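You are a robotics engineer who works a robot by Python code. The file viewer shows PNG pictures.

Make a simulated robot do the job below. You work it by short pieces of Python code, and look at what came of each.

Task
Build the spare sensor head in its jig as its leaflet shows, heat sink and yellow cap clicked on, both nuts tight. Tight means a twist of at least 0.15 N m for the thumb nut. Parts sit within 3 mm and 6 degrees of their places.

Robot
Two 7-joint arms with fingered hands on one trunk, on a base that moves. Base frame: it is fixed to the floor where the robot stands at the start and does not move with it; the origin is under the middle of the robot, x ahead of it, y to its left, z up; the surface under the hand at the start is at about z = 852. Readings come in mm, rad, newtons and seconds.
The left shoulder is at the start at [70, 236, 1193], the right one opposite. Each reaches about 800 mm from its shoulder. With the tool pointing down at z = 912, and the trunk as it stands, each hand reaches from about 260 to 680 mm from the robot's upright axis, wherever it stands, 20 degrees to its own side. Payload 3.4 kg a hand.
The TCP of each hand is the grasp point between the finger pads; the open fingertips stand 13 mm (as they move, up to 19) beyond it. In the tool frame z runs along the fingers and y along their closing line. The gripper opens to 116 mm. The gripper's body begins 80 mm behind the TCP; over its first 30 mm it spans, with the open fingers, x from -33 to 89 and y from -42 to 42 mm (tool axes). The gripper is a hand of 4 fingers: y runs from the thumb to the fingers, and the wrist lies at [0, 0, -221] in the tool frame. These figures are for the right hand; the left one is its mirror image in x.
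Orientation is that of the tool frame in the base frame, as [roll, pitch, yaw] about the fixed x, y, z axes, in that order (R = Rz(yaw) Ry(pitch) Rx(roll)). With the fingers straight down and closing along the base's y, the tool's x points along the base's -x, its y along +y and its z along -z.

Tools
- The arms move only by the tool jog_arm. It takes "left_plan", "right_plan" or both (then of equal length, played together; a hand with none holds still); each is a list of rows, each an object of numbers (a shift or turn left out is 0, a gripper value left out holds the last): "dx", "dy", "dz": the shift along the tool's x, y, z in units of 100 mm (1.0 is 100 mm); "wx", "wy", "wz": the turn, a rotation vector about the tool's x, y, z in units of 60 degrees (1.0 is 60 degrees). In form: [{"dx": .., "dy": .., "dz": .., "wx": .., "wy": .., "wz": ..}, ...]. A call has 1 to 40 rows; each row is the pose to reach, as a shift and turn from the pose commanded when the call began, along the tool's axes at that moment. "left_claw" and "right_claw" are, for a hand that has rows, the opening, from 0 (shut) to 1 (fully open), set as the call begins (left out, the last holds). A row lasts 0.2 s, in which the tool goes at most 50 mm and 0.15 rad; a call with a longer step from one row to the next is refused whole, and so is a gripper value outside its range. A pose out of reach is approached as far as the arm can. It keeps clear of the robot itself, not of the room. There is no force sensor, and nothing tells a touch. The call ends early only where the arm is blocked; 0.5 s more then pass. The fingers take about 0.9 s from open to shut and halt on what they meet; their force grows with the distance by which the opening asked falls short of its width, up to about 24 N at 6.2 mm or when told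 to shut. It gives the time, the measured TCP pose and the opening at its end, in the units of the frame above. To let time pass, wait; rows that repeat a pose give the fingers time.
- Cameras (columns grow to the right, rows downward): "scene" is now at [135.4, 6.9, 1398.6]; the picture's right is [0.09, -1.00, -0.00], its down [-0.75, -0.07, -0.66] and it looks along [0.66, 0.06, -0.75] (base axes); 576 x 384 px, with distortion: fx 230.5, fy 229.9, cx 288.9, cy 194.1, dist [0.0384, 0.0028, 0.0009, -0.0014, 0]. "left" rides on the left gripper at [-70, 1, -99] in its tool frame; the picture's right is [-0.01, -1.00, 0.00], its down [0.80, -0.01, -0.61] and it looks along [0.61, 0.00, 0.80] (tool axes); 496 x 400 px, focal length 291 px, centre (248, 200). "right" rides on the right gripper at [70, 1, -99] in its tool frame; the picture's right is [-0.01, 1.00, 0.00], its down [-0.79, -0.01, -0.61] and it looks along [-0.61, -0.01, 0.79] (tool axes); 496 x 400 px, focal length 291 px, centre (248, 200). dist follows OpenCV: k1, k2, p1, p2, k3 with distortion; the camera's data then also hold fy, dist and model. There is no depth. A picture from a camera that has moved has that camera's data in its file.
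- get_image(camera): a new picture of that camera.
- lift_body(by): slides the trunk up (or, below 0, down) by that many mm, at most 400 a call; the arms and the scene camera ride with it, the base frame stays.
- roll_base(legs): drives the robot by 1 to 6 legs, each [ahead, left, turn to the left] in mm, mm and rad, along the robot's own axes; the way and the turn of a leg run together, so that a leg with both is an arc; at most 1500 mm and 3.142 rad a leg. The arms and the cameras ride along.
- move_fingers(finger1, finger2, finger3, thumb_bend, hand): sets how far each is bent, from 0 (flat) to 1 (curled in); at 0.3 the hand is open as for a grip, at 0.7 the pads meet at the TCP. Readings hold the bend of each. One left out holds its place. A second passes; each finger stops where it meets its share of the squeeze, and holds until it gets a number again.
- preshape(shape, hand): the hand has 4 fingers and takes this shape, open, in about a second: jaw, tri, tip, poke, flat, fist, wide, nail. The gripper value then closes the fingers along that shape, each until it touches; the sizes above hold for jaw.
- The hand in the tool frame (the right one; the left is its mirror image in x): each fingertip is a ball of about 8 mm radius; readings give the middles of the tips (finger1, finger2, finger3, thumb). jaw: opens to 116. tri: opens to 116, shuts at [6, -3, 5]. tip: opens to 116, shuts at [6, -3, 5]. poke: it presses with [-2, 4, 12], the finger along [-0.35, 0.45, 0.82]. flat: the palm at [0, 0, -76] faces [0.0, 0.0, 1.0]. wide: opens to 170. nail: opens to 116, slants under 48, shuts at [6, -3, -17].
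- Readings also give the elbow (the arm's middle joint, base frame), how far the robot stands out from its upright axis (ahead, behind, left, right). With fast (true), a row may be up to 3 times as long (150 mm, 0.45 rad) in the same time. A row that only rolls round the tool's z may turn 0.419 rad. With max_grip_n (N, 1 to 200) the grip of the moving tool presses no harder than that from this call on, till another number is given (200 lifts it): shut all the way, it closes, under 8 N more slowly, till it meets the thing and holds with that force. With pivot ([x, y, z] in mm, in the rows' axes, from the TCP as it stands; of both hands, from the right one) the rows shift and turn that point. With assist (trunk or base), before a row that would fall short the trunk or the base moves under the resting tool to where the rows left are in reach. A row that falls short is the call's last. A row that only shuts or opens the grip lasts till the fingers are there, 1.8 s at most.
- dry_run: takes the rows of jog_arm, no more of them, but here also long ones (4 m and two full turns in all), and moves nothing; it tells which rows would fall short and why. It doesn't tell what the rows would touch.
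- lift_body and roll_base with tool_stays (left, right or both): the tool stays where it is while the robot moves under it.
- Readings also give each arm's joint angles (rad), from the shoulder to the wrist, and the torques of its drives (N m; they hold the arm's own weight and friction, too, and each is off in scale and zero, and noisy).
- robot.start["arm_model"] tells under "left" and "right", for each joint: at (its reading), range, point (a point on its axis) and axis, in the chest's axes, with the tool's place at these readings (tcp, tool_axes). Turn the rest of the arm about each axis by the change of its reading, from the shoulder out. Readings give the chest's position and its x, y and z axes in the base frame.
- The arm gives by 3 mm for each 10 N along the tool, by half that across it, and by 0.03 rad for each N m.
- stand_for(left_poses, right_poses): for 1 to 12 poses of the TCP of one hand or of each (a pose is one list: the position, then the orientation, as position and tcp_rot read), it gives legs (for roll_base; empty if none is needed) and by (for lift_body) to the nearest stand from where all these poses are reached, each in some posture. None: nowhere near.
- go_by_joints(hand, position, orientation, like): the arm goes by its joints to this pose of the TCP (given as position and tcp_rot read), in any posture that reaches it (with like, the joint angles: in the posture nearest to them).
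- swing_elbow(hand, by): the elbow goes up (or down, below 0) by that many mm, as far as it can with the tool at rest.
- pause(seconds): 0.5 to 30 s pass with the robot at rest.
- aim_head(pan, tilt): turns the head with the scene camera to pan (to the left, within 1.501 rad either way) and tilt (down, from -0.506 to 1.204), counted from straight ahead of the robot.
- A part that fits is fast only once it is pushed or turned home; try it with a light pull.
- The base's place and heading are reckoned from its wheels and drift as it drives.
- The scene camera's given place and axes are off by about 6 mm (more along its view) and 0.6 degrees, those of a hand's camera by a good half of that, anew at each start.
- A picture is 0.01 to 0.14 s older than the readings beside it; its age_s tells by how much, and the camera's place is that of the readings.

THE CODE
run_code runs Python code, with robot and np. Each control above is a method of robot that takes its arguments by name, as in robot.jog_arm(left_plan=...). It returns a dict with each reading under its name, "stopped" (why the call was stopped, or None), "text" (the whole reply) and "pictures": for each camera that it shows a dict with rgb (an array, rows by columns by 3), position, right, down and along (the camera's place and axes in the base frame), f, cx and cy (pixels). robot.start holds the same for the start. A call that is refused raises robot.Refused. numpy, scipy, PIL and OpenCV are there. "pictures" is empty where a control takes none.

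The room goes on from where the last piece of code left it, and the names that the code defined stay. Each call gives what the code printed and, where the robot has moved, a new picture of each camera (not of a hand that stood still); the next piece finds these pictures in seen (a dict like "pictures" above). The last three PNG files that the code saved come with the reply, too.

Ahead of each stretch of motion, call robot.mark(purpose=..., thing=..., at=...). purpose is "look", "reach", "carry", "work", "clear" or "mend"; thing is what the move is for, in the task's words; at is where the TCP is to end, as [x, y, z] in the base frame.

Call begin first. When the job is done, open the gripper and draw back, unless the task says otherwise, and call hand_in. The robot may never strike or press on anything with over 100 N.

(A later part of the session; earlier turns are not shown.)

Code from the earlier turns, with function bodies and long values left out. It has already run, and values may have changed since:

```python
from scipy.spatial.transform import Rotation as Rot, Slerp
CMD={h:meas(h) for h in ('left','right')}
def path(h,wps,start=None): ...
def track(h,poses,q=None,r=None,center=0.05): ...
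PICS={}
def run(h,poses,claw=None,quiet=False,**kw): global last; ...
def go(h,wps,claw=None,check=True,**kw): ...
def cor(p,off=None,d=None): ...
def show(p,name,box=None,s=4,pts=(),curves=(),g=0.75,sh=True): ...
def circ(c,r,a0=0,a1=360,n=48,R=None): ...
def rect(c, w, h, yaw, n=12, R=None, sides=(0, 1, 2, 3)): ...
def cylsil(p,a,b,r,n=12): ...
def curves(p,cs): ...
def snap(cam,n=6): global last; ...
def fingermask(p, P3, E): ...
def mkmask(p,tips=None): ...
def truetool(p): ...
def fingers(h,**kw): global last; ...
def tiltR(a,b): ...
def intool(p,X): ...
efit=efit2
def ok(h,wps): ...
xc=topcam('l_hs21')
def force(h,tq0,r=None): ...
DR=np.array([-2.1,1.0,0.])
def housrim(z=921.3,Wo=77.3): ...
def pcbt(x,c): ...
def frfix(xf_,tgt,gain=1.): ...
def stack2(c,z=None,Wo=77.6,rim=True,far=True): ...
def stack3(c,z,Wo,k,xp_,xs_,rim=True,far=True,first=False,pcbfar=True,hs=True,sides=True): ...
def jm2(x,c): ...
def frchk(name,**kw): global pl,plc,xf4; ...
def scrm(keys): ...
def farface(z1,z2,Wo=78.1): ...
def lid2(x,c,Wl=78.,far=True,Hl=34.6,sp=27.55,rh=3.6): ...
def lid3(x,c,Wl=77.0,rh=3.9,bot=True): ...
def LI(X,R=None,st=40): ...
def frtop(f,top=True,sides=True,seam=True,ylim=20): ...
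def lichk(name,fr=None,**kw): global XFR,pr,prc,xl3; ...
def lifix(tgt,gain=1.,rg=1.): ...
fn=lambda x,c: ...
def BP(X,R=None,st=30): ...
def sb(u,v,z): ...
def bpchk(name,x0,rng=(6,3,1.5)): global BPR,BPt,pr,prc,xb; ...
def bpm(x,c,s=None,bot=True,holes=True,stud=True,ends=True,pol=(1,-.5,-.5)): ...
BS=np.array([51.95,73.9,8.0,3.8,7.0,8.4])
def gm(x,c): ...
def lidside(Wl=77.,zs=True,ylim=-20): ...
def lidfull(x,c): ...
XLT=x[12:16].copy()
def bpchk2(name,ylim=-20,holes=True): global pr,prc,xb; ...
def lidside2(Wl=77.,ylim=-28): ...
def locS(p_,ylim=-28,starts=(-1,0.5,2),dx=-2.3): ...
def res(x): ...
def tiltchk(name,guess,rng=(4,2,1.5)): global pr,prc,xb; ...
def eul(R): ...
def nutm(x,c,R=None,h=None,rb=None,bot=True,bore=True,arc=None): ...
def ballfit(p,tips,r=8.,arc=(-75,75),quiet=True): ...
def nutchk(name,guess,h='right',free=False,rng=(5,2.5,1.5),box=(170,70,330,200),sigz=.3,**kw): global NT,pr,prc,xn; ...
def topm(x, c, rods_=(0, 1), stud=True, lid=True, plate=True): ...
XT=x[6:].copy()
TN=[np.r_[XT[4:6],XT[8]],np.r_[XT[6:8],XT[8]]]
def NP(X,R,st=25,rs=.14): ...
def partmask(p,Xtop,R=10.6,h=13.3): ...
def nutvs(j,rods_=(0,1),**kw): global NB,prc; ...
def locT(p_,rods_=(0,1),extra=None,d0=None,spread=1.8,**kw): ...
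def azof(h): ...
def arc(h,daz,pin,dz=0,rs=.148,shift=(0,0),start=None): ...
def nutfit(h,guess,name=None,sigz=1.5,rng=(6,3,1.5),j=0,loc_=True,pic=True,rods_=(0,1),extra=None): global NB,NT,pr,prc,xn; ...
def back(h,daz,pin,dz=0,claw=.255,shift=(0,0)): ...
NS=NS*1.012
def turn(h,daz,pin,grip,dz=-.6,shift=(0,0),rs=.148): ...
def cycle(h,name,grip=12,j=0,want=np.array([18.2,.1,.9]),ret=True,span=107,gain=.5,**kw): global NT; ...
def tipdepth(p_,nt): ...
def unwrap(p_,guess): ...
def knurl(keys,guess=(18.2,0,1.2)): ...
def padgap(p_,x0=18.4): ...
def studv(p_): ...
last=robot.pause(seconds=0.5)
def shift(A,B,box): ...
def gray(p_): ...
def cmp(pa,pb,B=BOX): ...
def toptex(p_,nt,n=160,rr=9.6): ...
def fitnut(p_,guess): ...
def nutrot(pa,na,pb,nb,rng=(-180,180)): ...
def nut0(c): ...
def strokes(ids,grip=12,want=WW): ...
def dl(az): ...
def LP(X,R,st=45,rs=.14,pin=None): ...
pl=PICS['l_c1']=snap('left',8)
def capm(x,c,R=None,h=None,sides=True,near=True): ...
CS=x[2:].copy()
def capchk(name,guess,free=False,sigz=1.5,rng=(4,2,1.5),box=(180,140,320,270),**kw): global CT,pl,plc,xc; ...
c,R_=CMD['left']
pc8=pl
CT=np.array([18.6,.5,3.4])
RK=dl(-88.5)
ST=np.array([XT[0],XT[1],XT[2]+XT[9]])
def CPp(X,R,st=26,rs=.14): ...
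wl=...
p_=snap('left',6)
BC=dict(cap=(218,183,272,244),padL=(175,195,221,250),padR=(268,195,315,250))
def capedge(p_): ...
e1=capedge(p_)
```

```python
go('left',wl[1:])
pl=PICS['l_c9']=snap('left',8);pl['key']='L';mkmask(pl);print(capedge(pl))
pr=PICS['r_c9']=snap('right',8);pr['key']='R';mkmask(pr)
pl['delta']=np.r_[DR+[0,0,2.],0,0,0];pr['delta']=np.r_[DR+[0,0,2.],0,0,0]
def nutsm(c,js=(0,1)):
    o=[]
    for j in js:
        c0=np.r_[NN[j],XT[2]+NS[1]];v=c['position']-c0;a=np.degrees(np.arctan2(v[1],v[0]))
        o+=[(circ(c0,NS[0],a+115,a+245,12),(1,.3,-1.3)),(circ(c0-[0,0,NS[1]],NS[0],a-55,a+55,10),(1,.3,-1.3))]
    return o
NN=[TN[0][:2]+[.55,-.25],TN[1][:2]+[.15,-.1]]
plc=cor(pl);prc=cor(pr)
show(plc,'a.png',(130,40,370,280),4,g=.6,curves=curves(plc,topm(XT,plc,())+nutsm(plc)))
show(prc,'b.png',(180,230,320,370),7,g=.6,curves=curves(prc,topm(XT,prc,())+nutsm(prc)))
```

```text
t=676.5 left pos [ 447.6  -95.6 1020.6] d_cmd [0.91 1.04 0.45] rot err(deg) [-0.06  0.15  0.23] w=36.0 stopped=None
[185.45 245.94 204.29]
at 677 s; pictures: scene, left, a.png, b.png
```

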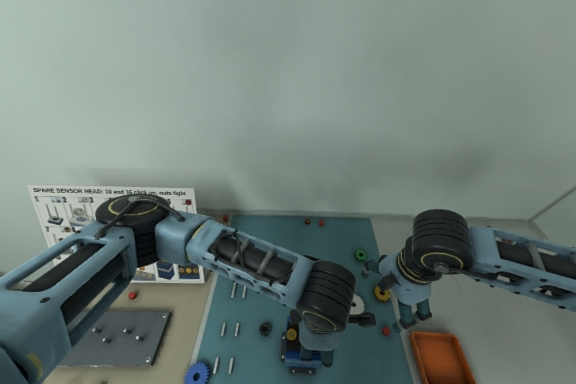

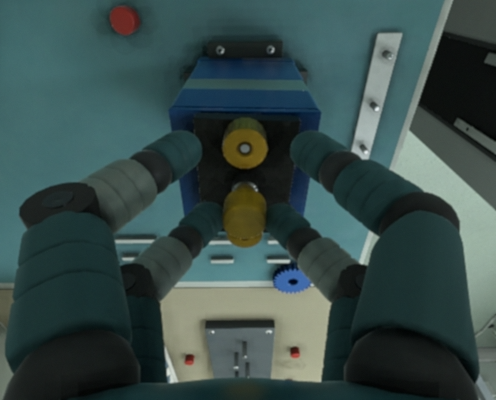

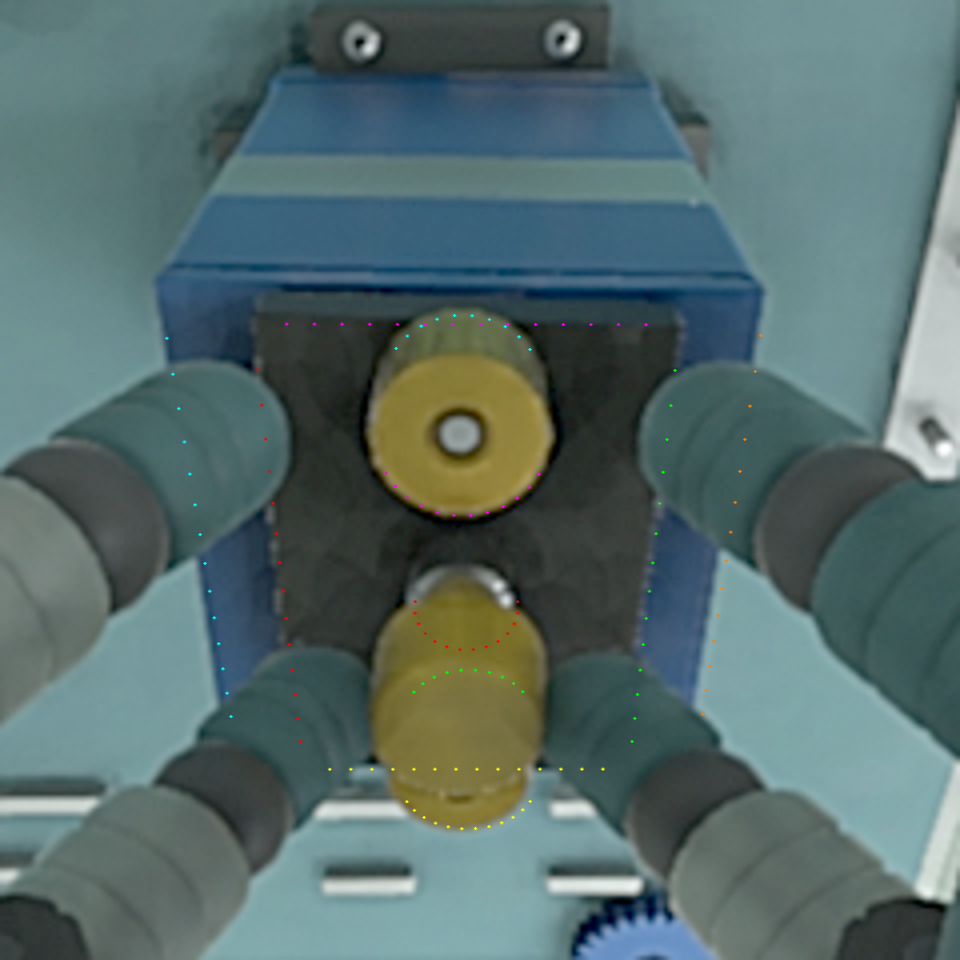

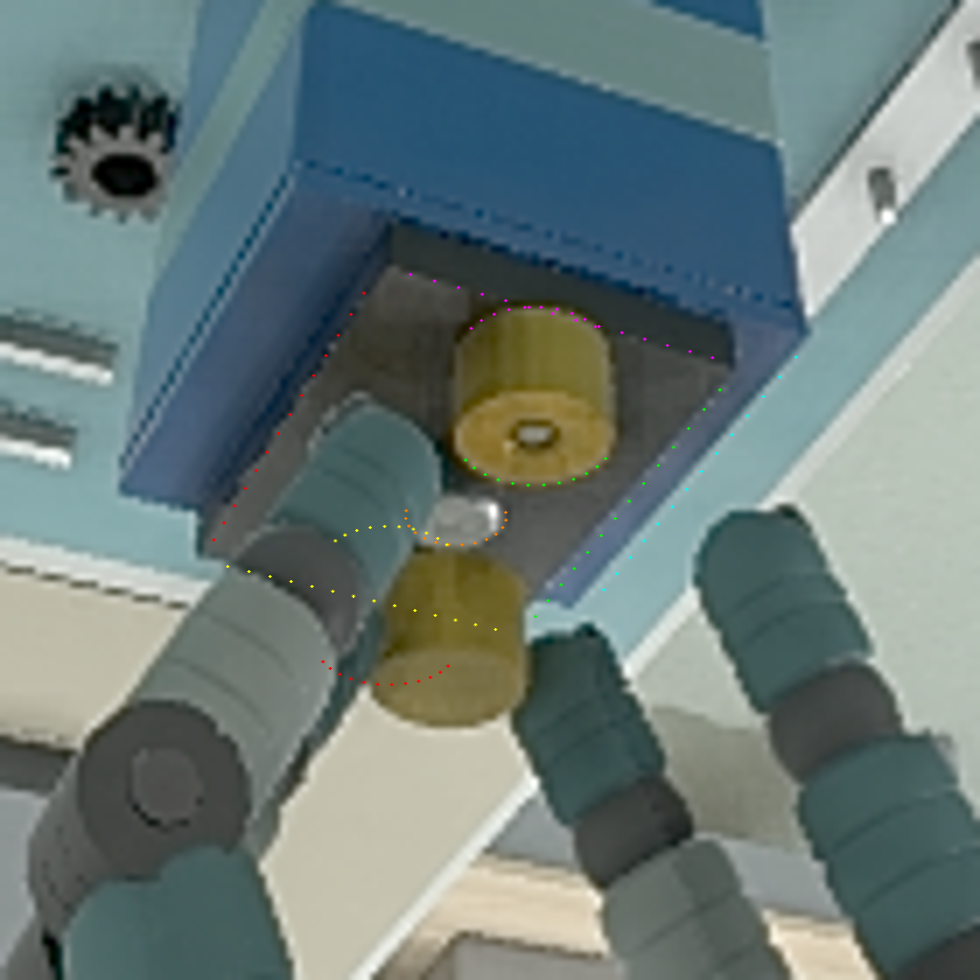

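```python
Y=(1,.5,-1.5)
def asm_m(c,cam):
    o=[];c0=XT[:3];rs=rect(c0,BS[0],BS[1],XT[3],14);ls=rect(XLT[:3],77,77,XLT[3],14)
    c1=np.r_[NN[1],XT[2]+NS[1]];v=c['position']-c1;a=np.degrees(np.arctan2(v[1],v[0]))
    o+=[(circ(c1,NS[0],a+95,a+265,18),Y),(circ(c1-[0,0,NS[1]],NS[0],a-60,a+60,12),Y)]
    o+=[(k,Y) for k in cylsil(c,c1-[0,0,11],c1-[0,0,2],NS[0],4)]
    return o
def campose(p_,fn,d0=None,sig=(3,3,1.5,.003,.003,.008),mask=None,rng=(3,2,1.5)):
    d0=p_['delta'] if d0 is None else d0;M=fn(cor(p_,None,d0));kw={} if mask is None else dict(mask=mask)
    # turn about the stud so that shift and turn stay apart
    def dd(x):
        R_=Rot.from_rotvec(x[3:]).as_matrix();p0=cor(p_,None,np.zeros(6))['position'];return np.r_[R_@(p0+x[:3]-ST)+ST-p0,x[3:]]
    x=efit(lambda x,c:M,np.r_[d0[:3],0,0,0],[p_],rng,sig=sig,camfn=lambda x,i:cor(p_,None,dd(x)),thr=2,**kw);p_['delta']=dd(x);print(x[:3],np.degrees(x[3:]));return cor(p_)
def mL(c):
    rs=rect(XT[:3],BS[0],BS[1],XT[3],24);ls=rect(XLT[:3],77,77,XLT[3],24);c0=np.r_[NN[0],XT[2]+NS[1]]
    sel=lambda P,y0,y1:P[(P[:,1]>y0)&(P[:,1]<y1)]
    o=asm_m(c,'L')+[(sel(rs[i],-92,-70),(1,0,-1)) for i in(0,2)]+[(sel(ls[i],-116,-50),(-.5,-.5,1)) for i in(0,2)]
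    o+=[(circ(c0,NS[0],40,140,10),Y),(circ(ST-[0,0,.3],7,200,240,4),1),(circ(ST-[0,0,.3],7,300,340,4),1)]
    return o
plc=campose(pl,mL,mask=fingermask)
def mR(c):
    rs=rect(XT[:3],BS[0],BS[1],XT[3],24);ls=rect(XLT[:3],77,77,XLT[3],24);lo=rect(XT[:3]-[0,0,8],BS[0],BS[1],XT[3],24)
    sel=lambda P,y0,y1:P[(P[:,1]>y0)&(P[:,1]<y1)]
    return asm_m(c,'R')+[(sel(rs[2],-112,-62),(1,0,-1)),(sel(ls[2],-114,-62),(-.5,-.5,1)),(lo[0],(1,-.3,-.7)),(lo[3],(1,-.3,-.7)),(circ(ST-[0,0,.3],7,80,200,10),1)]
prc=campose(pr,mR)
show(plc,'a.png',(160,90,340,260),5,g=.6,curves=curves(plc,mL(plc)))
show(prc,'b.png',(190,245,305,345),9,g=.6,curves=curves(prc,mR(prc)))
```

```text
fit [-2.88  1.67  1.14  0.01 -0.    0.02] n 81 of 115 med px 0.26 inl 0.72
[-2.88  1.67  1.14] [ 0.32 -0.04  0.97]
fit [-3.16  1.12  1.85 -0.   -0.    0.03] n 97 of 132 med px 0.12 inl 0.86
[-3.16  1.12  1.85] [-0.01 -0.05  1.55]
at 677 s; pictures: a.png, b.png
```

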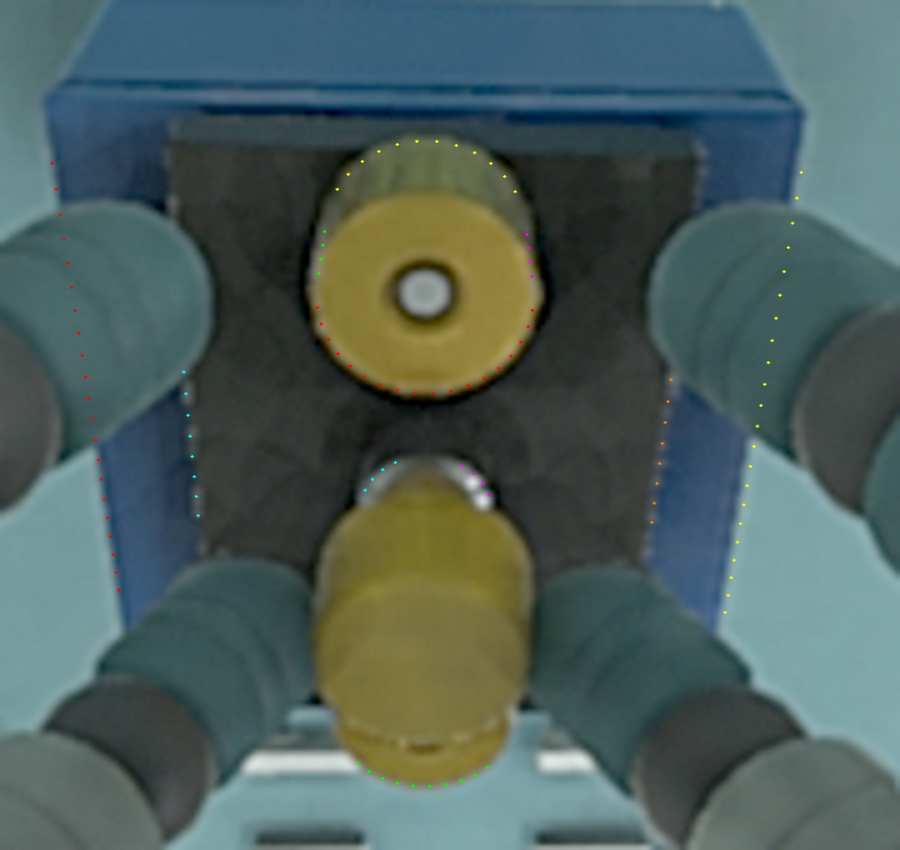

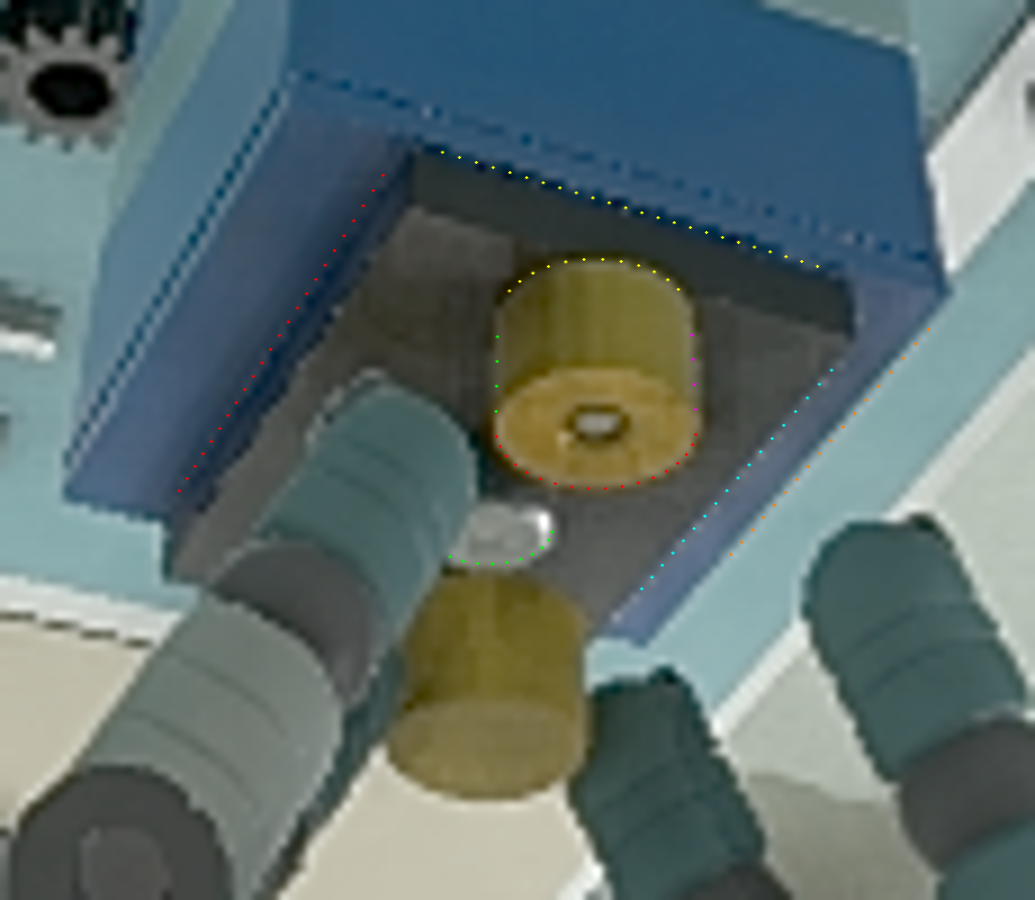

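```python
def cap2(x,c,R=None,h=None):
    R=CS[0] if R is None else R;h=CS[1] if h is None else h
    R_=tiltR(x[3],x[4]);c0=np.array(x[:3]);n=R_[:,2];v=R_.T@(c['position']-c0);a=np.degrees(np.arctan2(v[1],v[0]));b=c0-h*n;t=c0-.3*n
    if c['key']=='L':
        return [(circ(t,R-.3,a+110,a+135,5,R_),Y),(circ(t,R-.3,a+225,a+250,5,R_),Y),(circ(t,R-.3,a-45,a+45,10,R_),(.5,.5,1)),(circ(b,R,a+42,a+80,6,R_),Y),(circ(b,R,a-80,a-42,6,R_),Y)]+[(k,Y) for k in cylsil(c,b+2*n,c0-2*n,R,5)]
    return [(circ(t,R-.3,a+110,a+250,16,R_),(-.3,-.3,-1)),(circ(t,R-.3,a-55,a+55,10,R_),(.5,.5,1)),(circ(b,R,a-70,a+30,12,R_),Y)]+[(k,Y) for k in cylsil(c,b+2*n,c0-2*n,R,5)]
t,Rt=truetool(pl);X0=t+Rt@np.array([18.6,.4,4.6]);print(X0)
x=efit(lambda x,c:cap2(x,c,x[5],x[6]),[*X0,0,0,10.5,14.4],[pl,pr],(3,2,1.5),sig=[3,3,3,4,4,.6,1],thr=2)
n=tiltR(x[3],x[4])[:,2];print('top in tool',intool(pl,x[:3]),'bottom vs stud top',x[:3]-x[6]*n-ST)
show(plc,'a.png',(200,165,290,255),10,g=.6,curves=curves(plc,cap2(x,plc,x[5],x[6])))
show(prc,'b.png',(220,290,275,345),16,g=.6,curves=curves(prc,cap2(x,prc,x[5],x[6])))
```

```text
[ 445.74  -77.27 1017.91]
fit [ 445.75  -79.54 1020.05    1.01    0.14   10.23   13.34] n 81 of 90 med px 0.21 inl 0.84
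top in tool [16.34  0.3   2.46] bottom vs stud top [ 0.12 -1.27 12.42]
at 677 s; pictures: a.png, b.png
```

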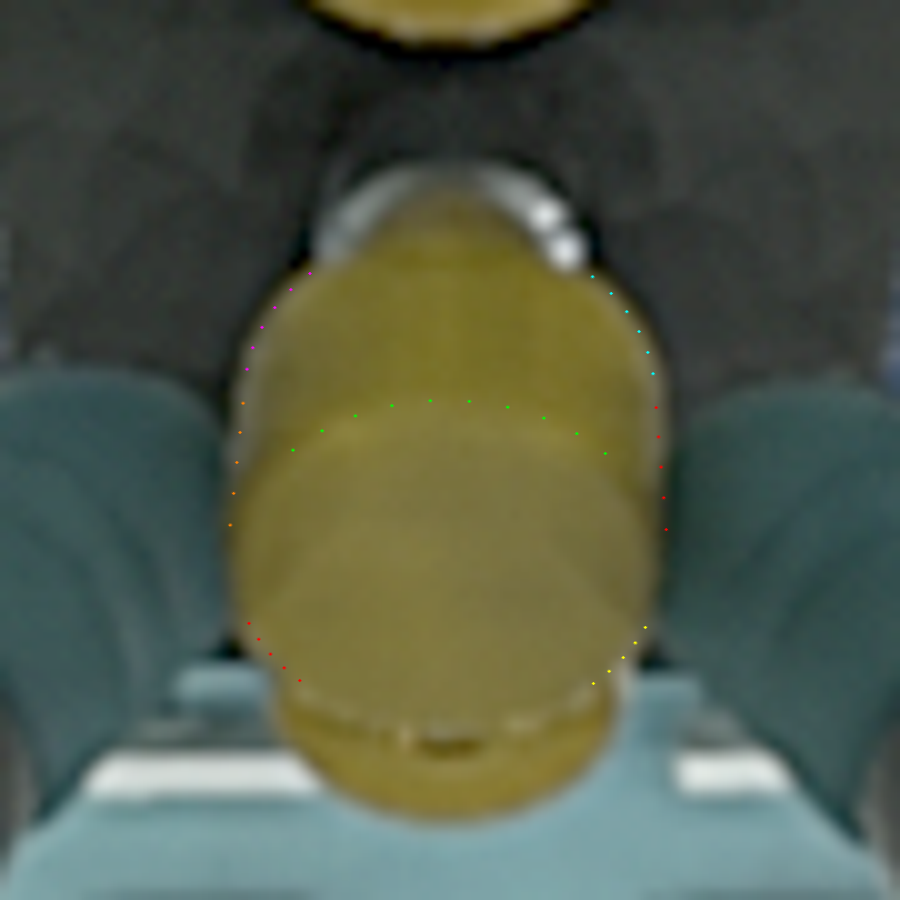

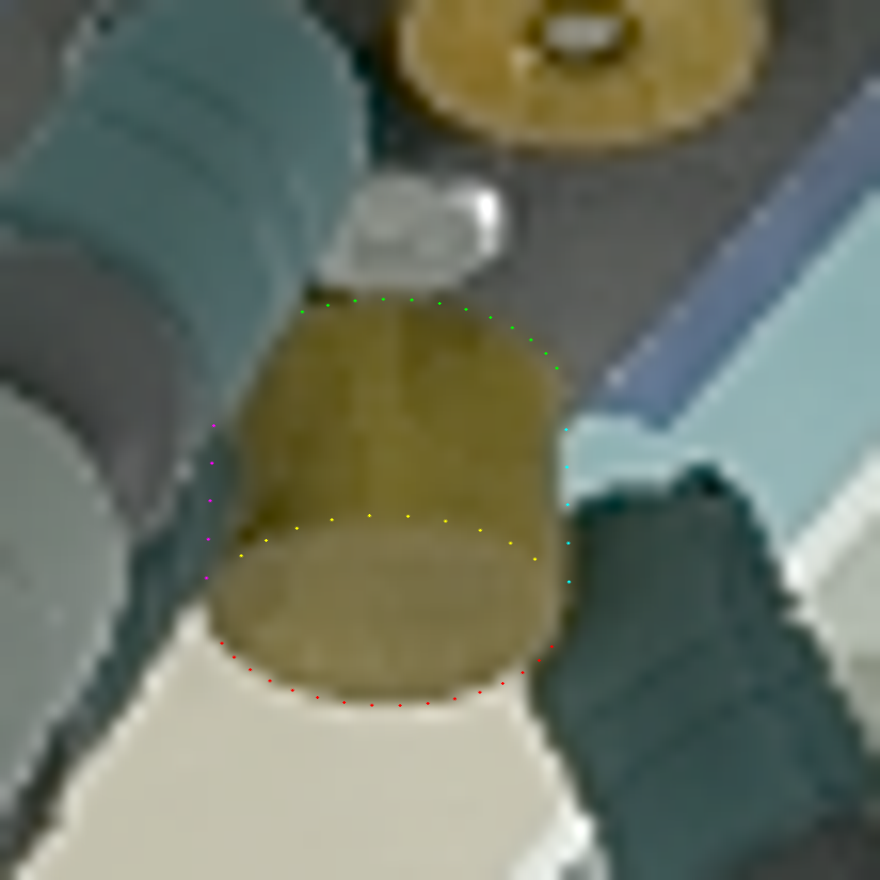

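```python
CS=np.array([10.3,13.8])
def look_cap(name,dz,free=True):
    global pl,pr,plc,prc,xc,CB,CT
    pl0,pr0=pl,pr
    pl=PICS['l_'+name]=snap('left',8);pl['key']='L';mkmask(pl);pr=PICS['r_'+name]=snap('right',8);pr['key']='R';mkmask(pr)
    for p_,fn,kw,d0 in((pl,mL,dict(mask=fingermask),[-2.6,1.2,1.4]),(pr,mR2,{},[-2.8,1.1,1.8])):
        p_['delta']=np.r_[d0,0,0,0]
    plc=campose(pl,mL2,mask=fingermask,rng=(4,2,1.5));prc=campose(pr,mR2,rng=(3,2,1.5))
    t,Rt=truetool(pl);X0=t+Rt@CT
    xc=efit(lambda x,c:cap2(x,c),[*X0,0,0],[pl,pr],(3,2,1.5),sig=[2,2,2,4,4],thr=2)
    n=tiltR(xc[3],xc[4])[:,2];CB=xc[:3]-CS[1]*n;print('top in tool',intool(pl,xc[:3]),'bottom vs stud top',CB-ST,'by the hand alone',X0-[0,0,CS[1]]-ST)
    show(plc,'a.png',(180,110,310,260),6,g=.6,curves=curves(plc,cap2(xc,plc)+mL2(plc)))
    show(prc,'b.png',(205,260,295,345),11,g=.6,curves=curves(prc,cap2(xc,prc)+mR2(prc)))
def mL2(c): return mL(c)[:-2]
def mR2(c):
    m=mR(c);return m[:-3]+[m[-2]]
CT=np.array([17.0,.35,2.7])
c,R_=CMD['left']
go('left',[(c+[-.1,.8,-5],R_,5),(c+[-.1,.8,-9.6],R_,5)],check=False)
look_cap('c10',0)
```

```text
t=677.6 left pos [ 448.3  -94.3 1012.2] d_cmd [1.71 1.54 1.65] rot err(deg) [-0.06  0.15  0.23] w=36.0 stopped=None
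fit [-2.12  0.57  2.83  0.01  0.    0.02] n 65 of 107 med px 0.22 inl 0.77
[-2.12  0.57  2.83] [0.36 0.01 0.94]
fit [-3.27  1.41  1.72  0.   -0.    0.02] n 85 of 98 med px 0.1 inl 0.89
[-3.27  1.41  1.72] [ 0.13 -0.06  1.29]
fit [ 445.67  -78.33 1011.47    1.85    0.58] n 83 of 90 med px 0.27 inl 0.86
top in tool [16.64  0.36  2.51] bottom vs stud top [-0.07  0.15  3.39] by the hand alone [0.04 0.07 3.19]
at 678 s; pictures: scene, left, a.png, b.png
```

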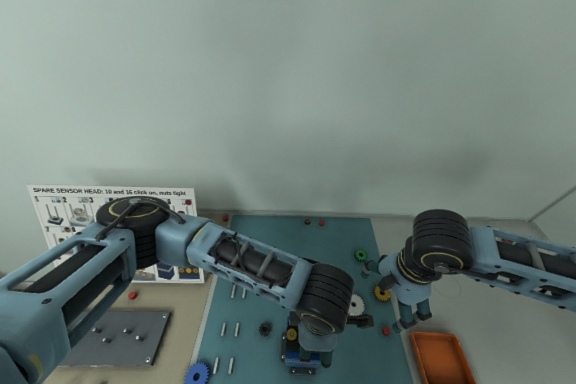

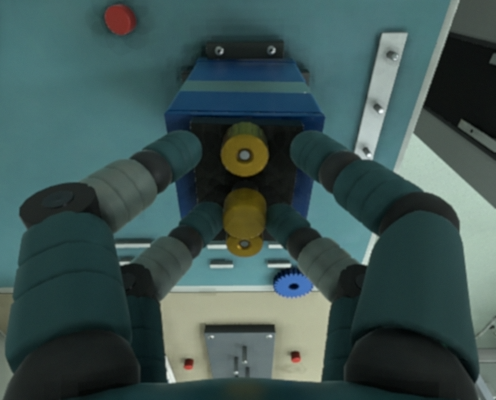

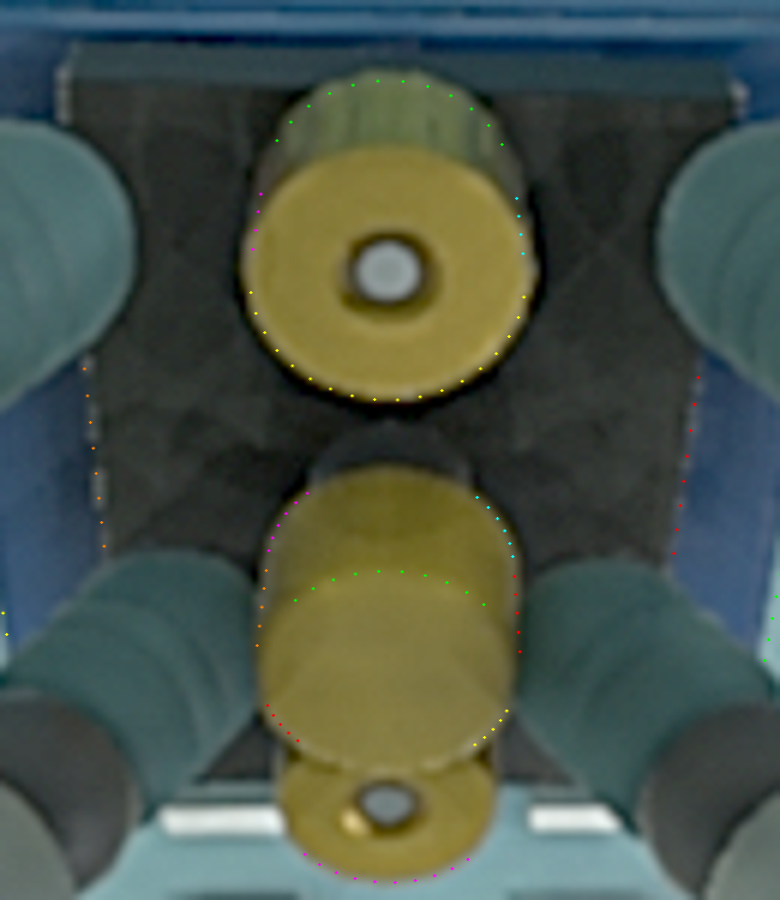

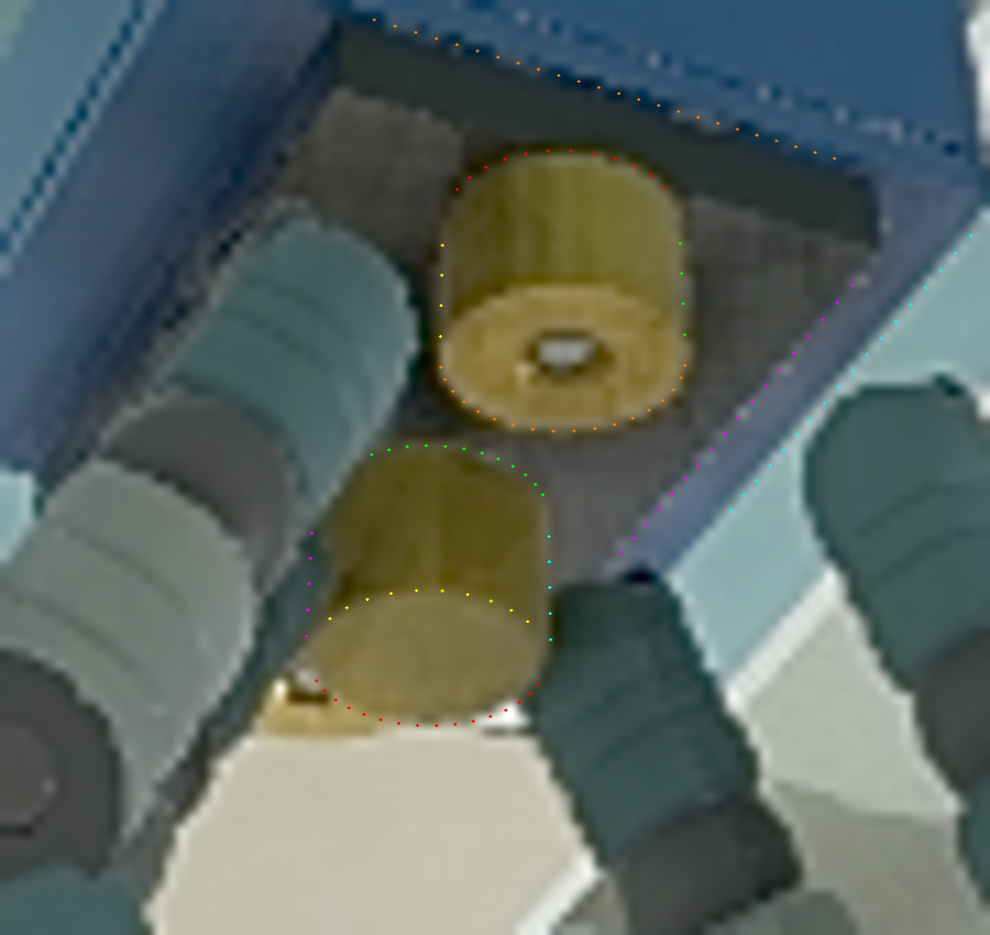

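```python
c,R_=CMD['left'];tq0=np.array(last['left_joint torques'])
go('left',[(c+[0,0,-7.5],R_,2.)],check=False)
force('left',tq0);print(last['left_fingertips'])
look_cap('c11',0)
```

```text
t=678.8 left pos [ 448.9  -97.5 1004.5] d_cmd [ 2.31 -1.66  1.45] rot err(deg) [-0.06  0.15  0.23] w=36.0 stopped=None
force by the hand [-0.5 -0.  -1.4] res [ 0.16 -0.02 -0.28  0.35 -0.11  0.02 -0.08]
[[-19.1, 24.4, 5.5], [19.6, 18.3, 7.1], [19.6, -16.2, 6.5], [-18.8, -26.0, 5.0]]
fit [-1.94  1.48  2.86  0.01 -0.    0.02] n 60 of 107 med px 0.27 inl 0.8
[-1.94  1.48  2.86] [ 0.32 -0.03  1.06]
fit [-3.34  1.53  1.67  0.    0.    0.02] n 78 of 98 med px 0.16 inl 0.92
[-3.34  1.53  1.67] [0.08 0.01 1.24]
fit [ 445.7   -79.53 1005.09    1.73    1.12] n 74 of 90 med px 0.22 inl 0.78
top in tool [15.88  0.48  1.4 ] bottom vs stud top [-0.17 -1.08 -3.  ] by the hand alone [-0.08 -0.39 -4.3 ]
at 679 s; pictures: scene, left, a.png, b.png
```

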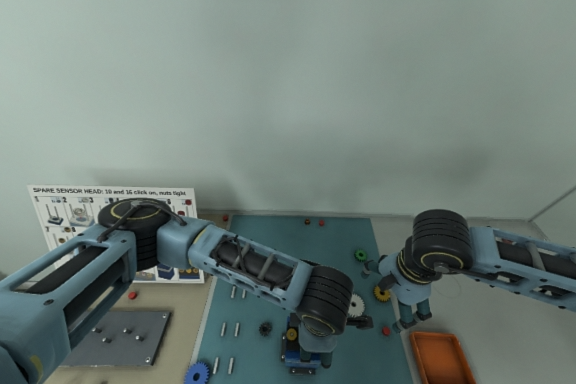

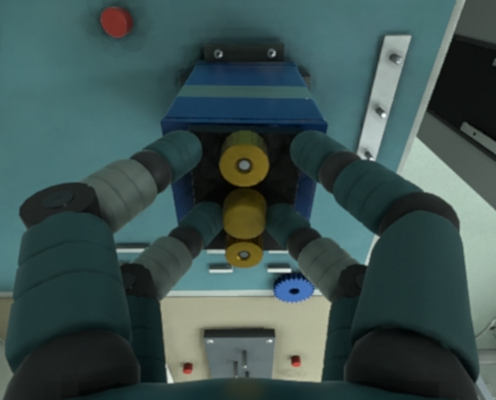

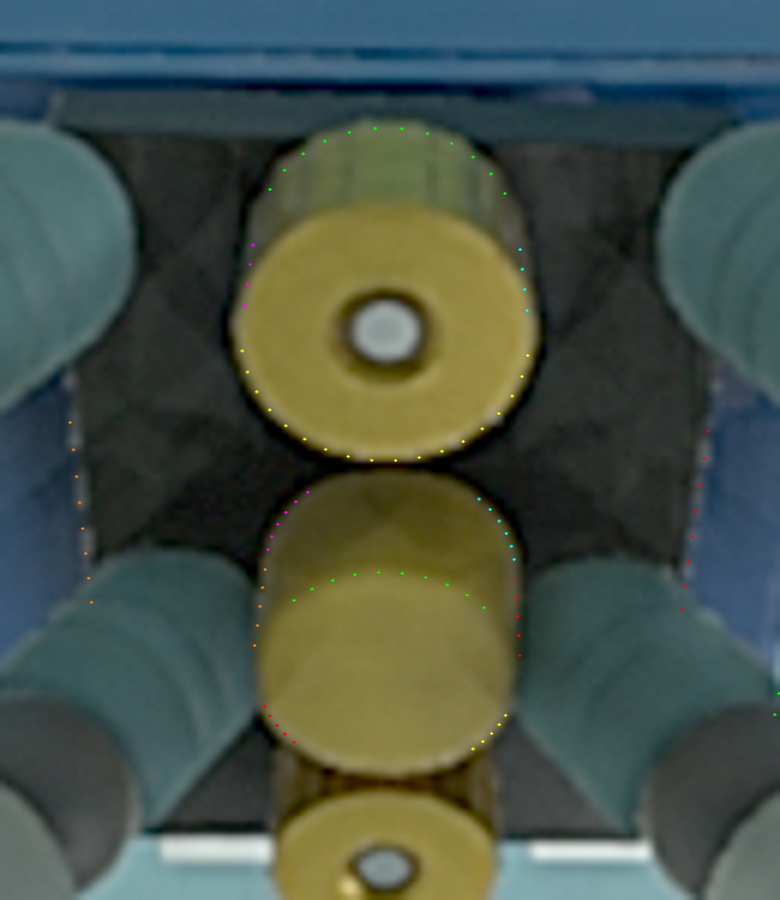

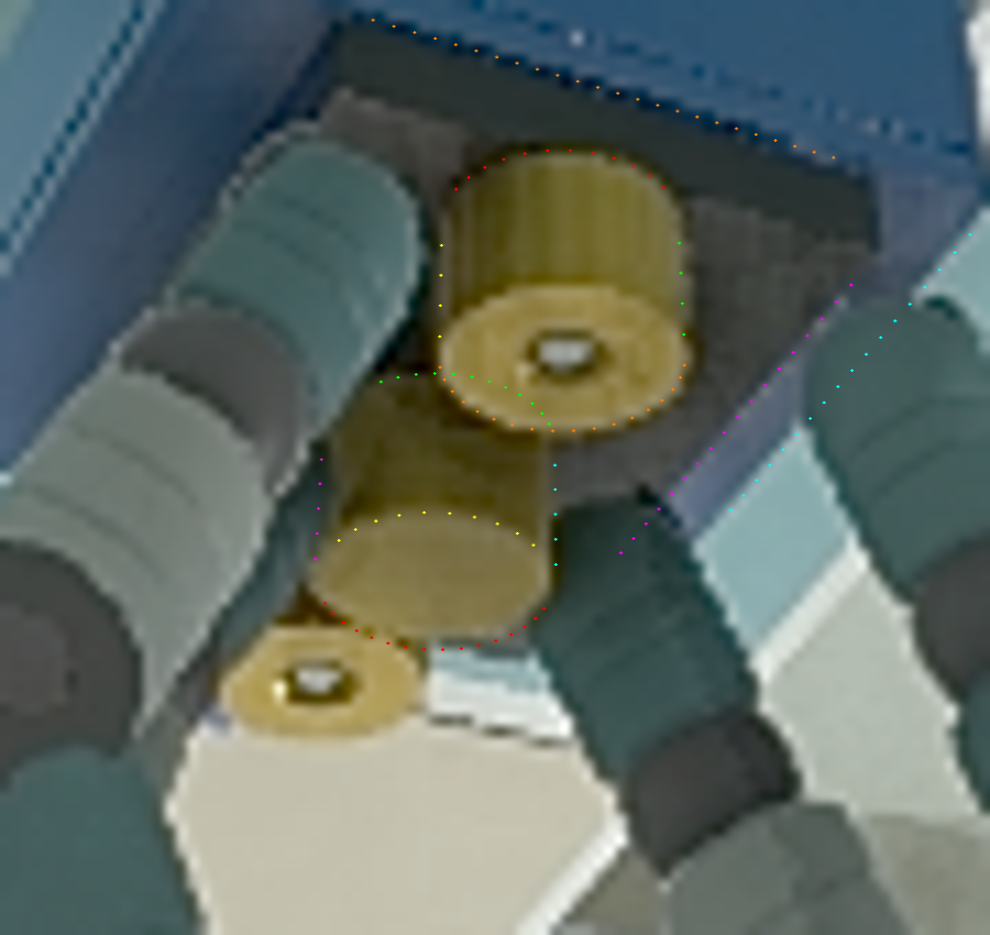

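```python
robot.mark(purpose='work',thing='yellow cap',at=[447,-97,1001])
c,R_=CMD['left']
go('left',[(c+[0,0.2,-3.6],R_,1.8)],check=False)
force('left',tq0);print(last['left_fingertips'])
def capR(p_,z0):
    c_=cor(p_)
    def fn(x,c):
        c0=np.array([ST[0],ST[1],x[0]]);v=c['position']-c0;a=np.degrees(np.arctan2(v[1],v[0]))
        return [(circ(c0-[0,0,.3],CS[0]-.3,a+150,a+230,12),(1,.5,-1.5)),(circ(c0-[0,0,.3],CS[0]-.3,a-45,a+45,10),(.5,.5,1))]
    z=efit(fn,[z0],[p_],(2.5,1.5),sig=[3],thr=2)[0];return z,fn([z],c_)
def look3(name,z0,left=True):
    global pl,pr,plc,prc,ZC
    pr=PICS['r_'+name]=snap('right',10);pr['key']='R';mkmask(pr);pr['delta']=np.r_[-3,1.3,1.7,0,0,0]
    prc=campose(pr,lambda c:asm_m(c,'R')+[mR(c)[-2]]+[(circ(np.r_[NN[0],XT[2]+NS[1]],NS[0],70,160,10),Y)],rng=(3,2,1.5))
    ZC,M=capR(pr,z0);print('cap top by right camera',ZC.round(2),'above nut tops',(ZC-XT[2]-NS[1]).round(2))
    show(prc,'b.png',(205,260,295,345),11,g=.6,curves=curves(prc,M+asm_m(prc,'R')))
    if left:
        pl=PICS['l_'+name]=snap('left',8);pl['key']='L';mkmask(pl);show(pl,'a.png',(180,120,310,280),6,g=.6)
look3('c12',1001.5);print(capedge(PICS['l_c11']),capedge(pl))
```

```text
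t=679.6 left pos [ 447.7  -95.7 1001.1] d_cmd [ 1.11 -0.06  1.65] rot err(deg) [0.06 0.04 0.23] w=36.0 stopped=None
force by the hand [-0.3 -0.3 -3.9] res [ 0.16  0.04 -0.39  0.64 -0.21  0.03 -0.11]
[[-19.1, 24.4, 5.5], [19.0, 16.7, 7.5], [19.6, -16.2, 6.5], [-18.8, -26.0, 5.0]]
fit [-2.85  1.31  2.12  0.   -0.    0.01] n 72 of 72 med px 0.23 inl 0.93
[-2.85  1.31  2.12] [ 0.27 -0.03  0.8 ]
fit [1001.84] n 21 of 22 med px 0.17 inl 1.0
cap top by right camera 1001.84 above nut tops 2.32
[190.14 240.59 205.07] [190.79 243.54 207.87]
at 681 s; pictures: scene, left, b.png, a.png
```

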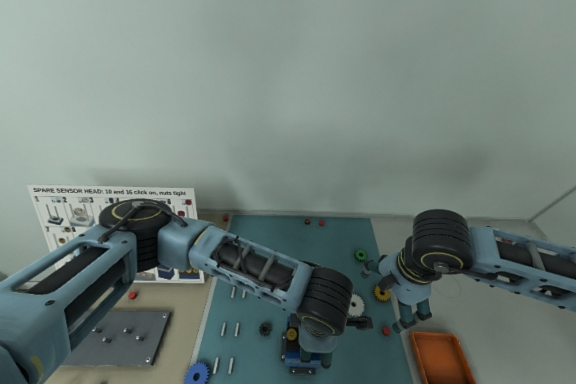

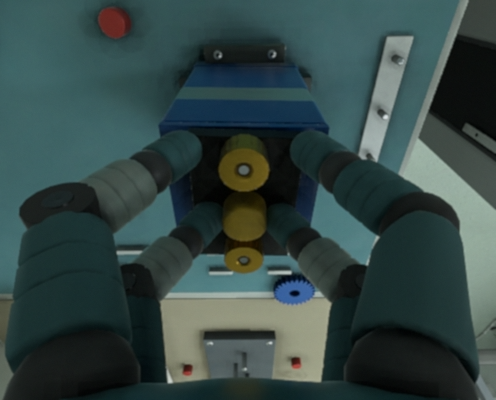

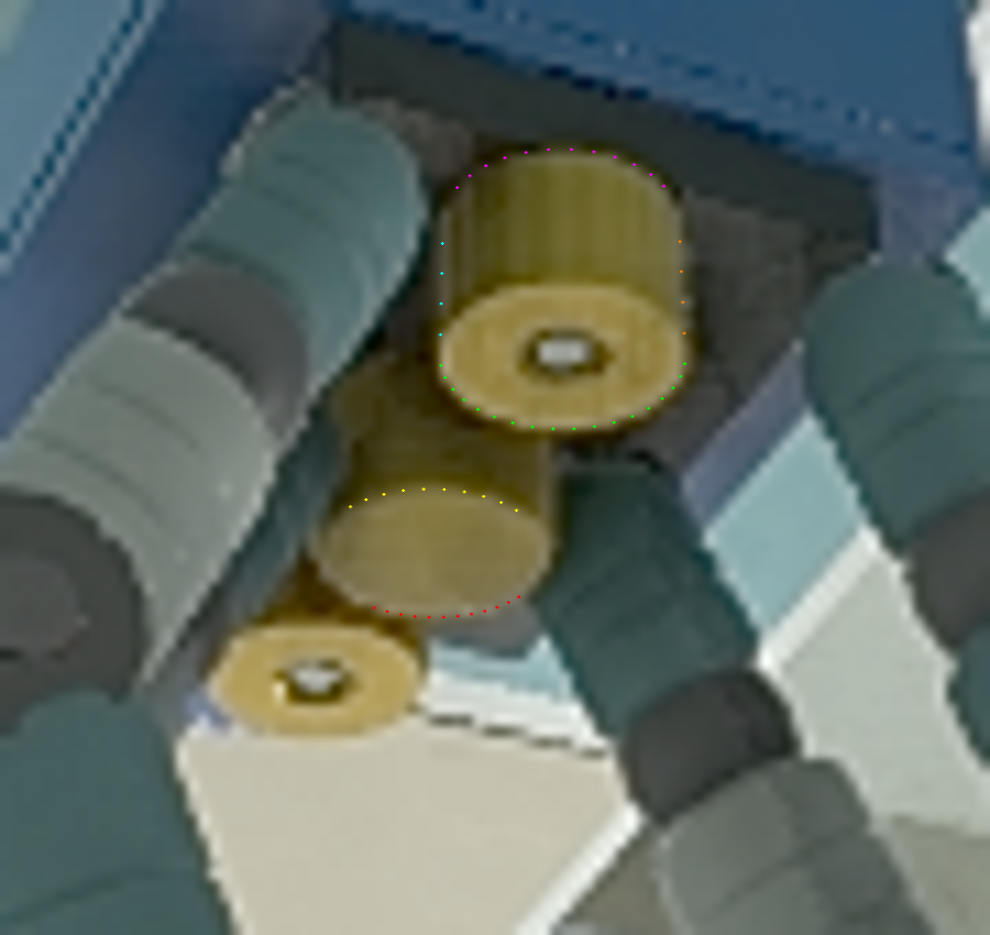

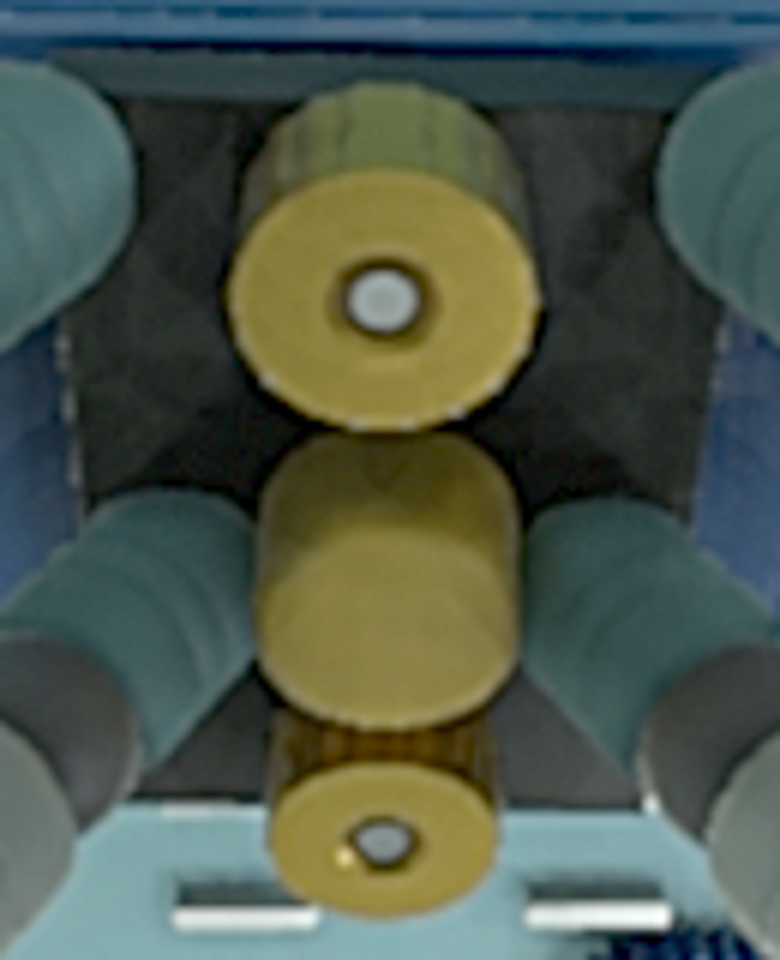

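```python
c,R_=CMD['left'];cpin=c.copy()
run('left',[(c+[0,0,.8],R_),(c+[0,0,3],R_),(c+[0,-.6,10],R_),(c+[0,-1.1,16.5],R_)],claw=0.30,max_grip_n=20)
fingers('left',finger2=.7,finger3=.7)
tq1=np.array(last['left_joint torques'])
look3('c13',1001.8)
```

```text
t=682.3 left pos [ 448.1  -97.1 1016.3] d_cmd [ 1.51 -0.36  0.35] rot err(deg) [-0.06  0.15  0.23] w=34.1 stopped=None
t=683.3 left pos [ 448.1  -96.9 1016.3] d_cmd [ 1.51 -0.16  0.35] rot err(deg) [-0.06  0.15  0.23] w=36.3 stopped=None
[0.58, 0.69, 0.69, 0.59] [[-18.7, 26.0, 5.4], [19.3, 8.8, 4.8], [19.4, -8.4, 4.6], [-18.8, -26.0, 5.0]]
fit [-2.71  1.06  1.94  0.   -0.    0.01] n 62 of 72 med px 0.1 inl 0.98
[-2.71  1.06  1.94] [ 0.04 -0.09  0.61]
fit [1001.6] n 17 of 22 med px 0.15 inl 0.71
cap top by right camera 1001.6 above nut tops 2.09
at 683 s; pictures: scene, left, b.png, a.png
```

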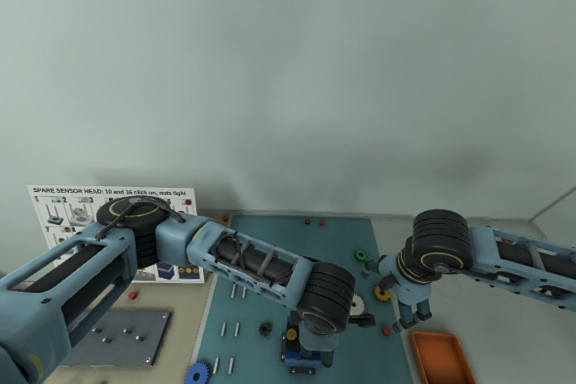

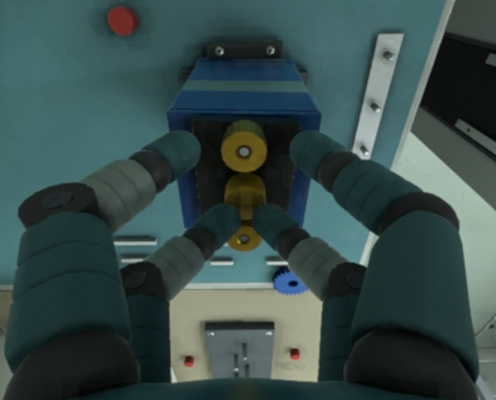

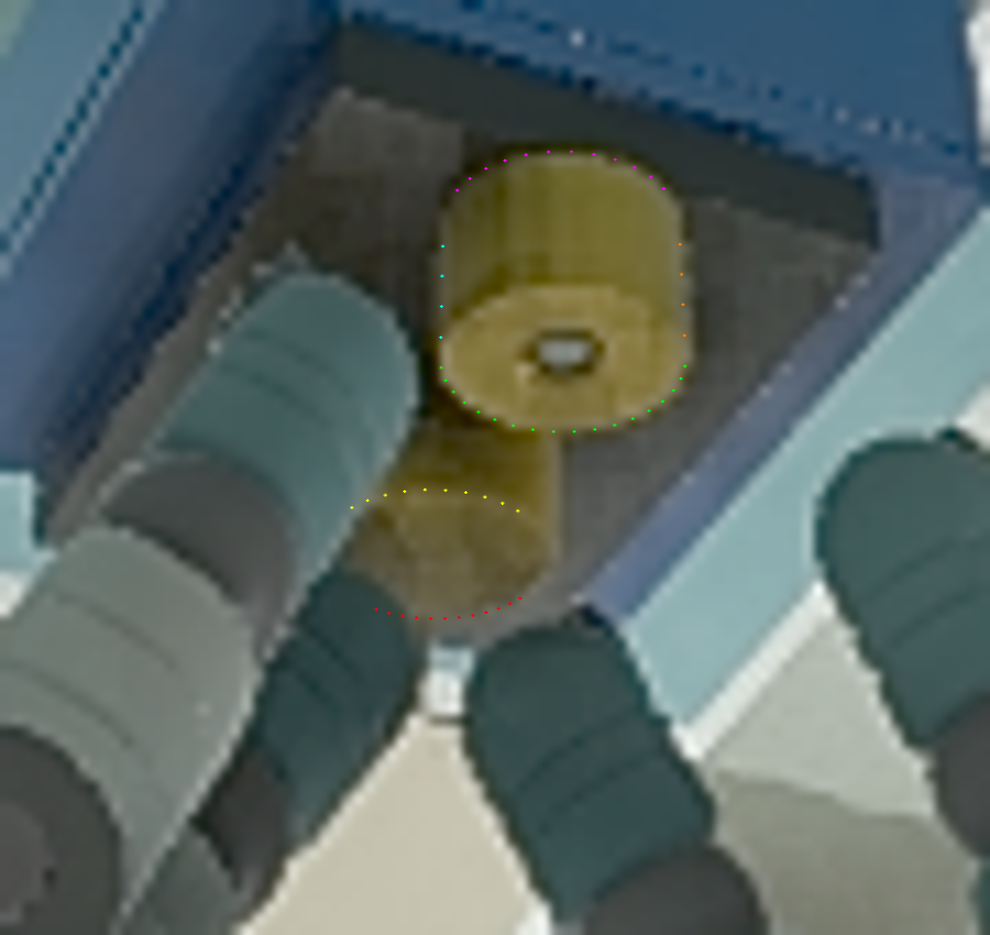

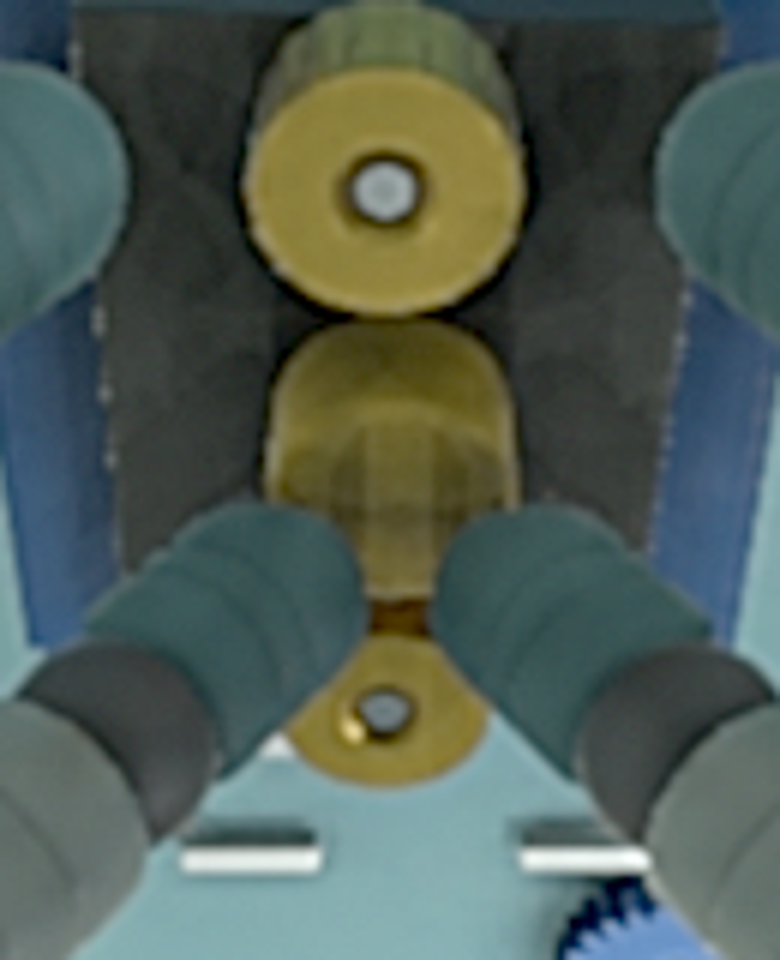

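```python
c,R_=CMD['left'];cup=c.copy()
run('left',[(c+[0,0,-z],R_) for z in(4,8,11,14,16.5)])
force('left',tq1);print(last['left_fingertips'])
look3('c14',1000.6)
```

```text
t=684.9 left pos [ 447.5  -96.2 1012.1] d_cmd [ 0.91  0.54 12.65] rot err(deg) [ 0.53 -0.48  0.11] w=36.3 stopped=None
force by the hand [  0.7  -1.7 -28.1] res [ 0.19  0.13 -0.04 -0.02  0.09  0.09 -0.09]
[[-18.7, 26.0, 5.4], [18.8, 9.6, 3.1], [19.0, -9.2, 3.9], [-18.8, -26.0, 5.0]]
fit [-3.67  1.38  1.63  0.   -0.    0.01] n 62 of 72 med px 0.2 inl 0.94
[-3.67  1.38  1.63] [ 0.05 -0.07  0.58]
fit [999.6] n 12 of 22 med px 0.29 inl 0.75
cap top by right camera 999.6 above nut tops 0.08
at 685 s; pictures: scene, left, b.png, a.png
```

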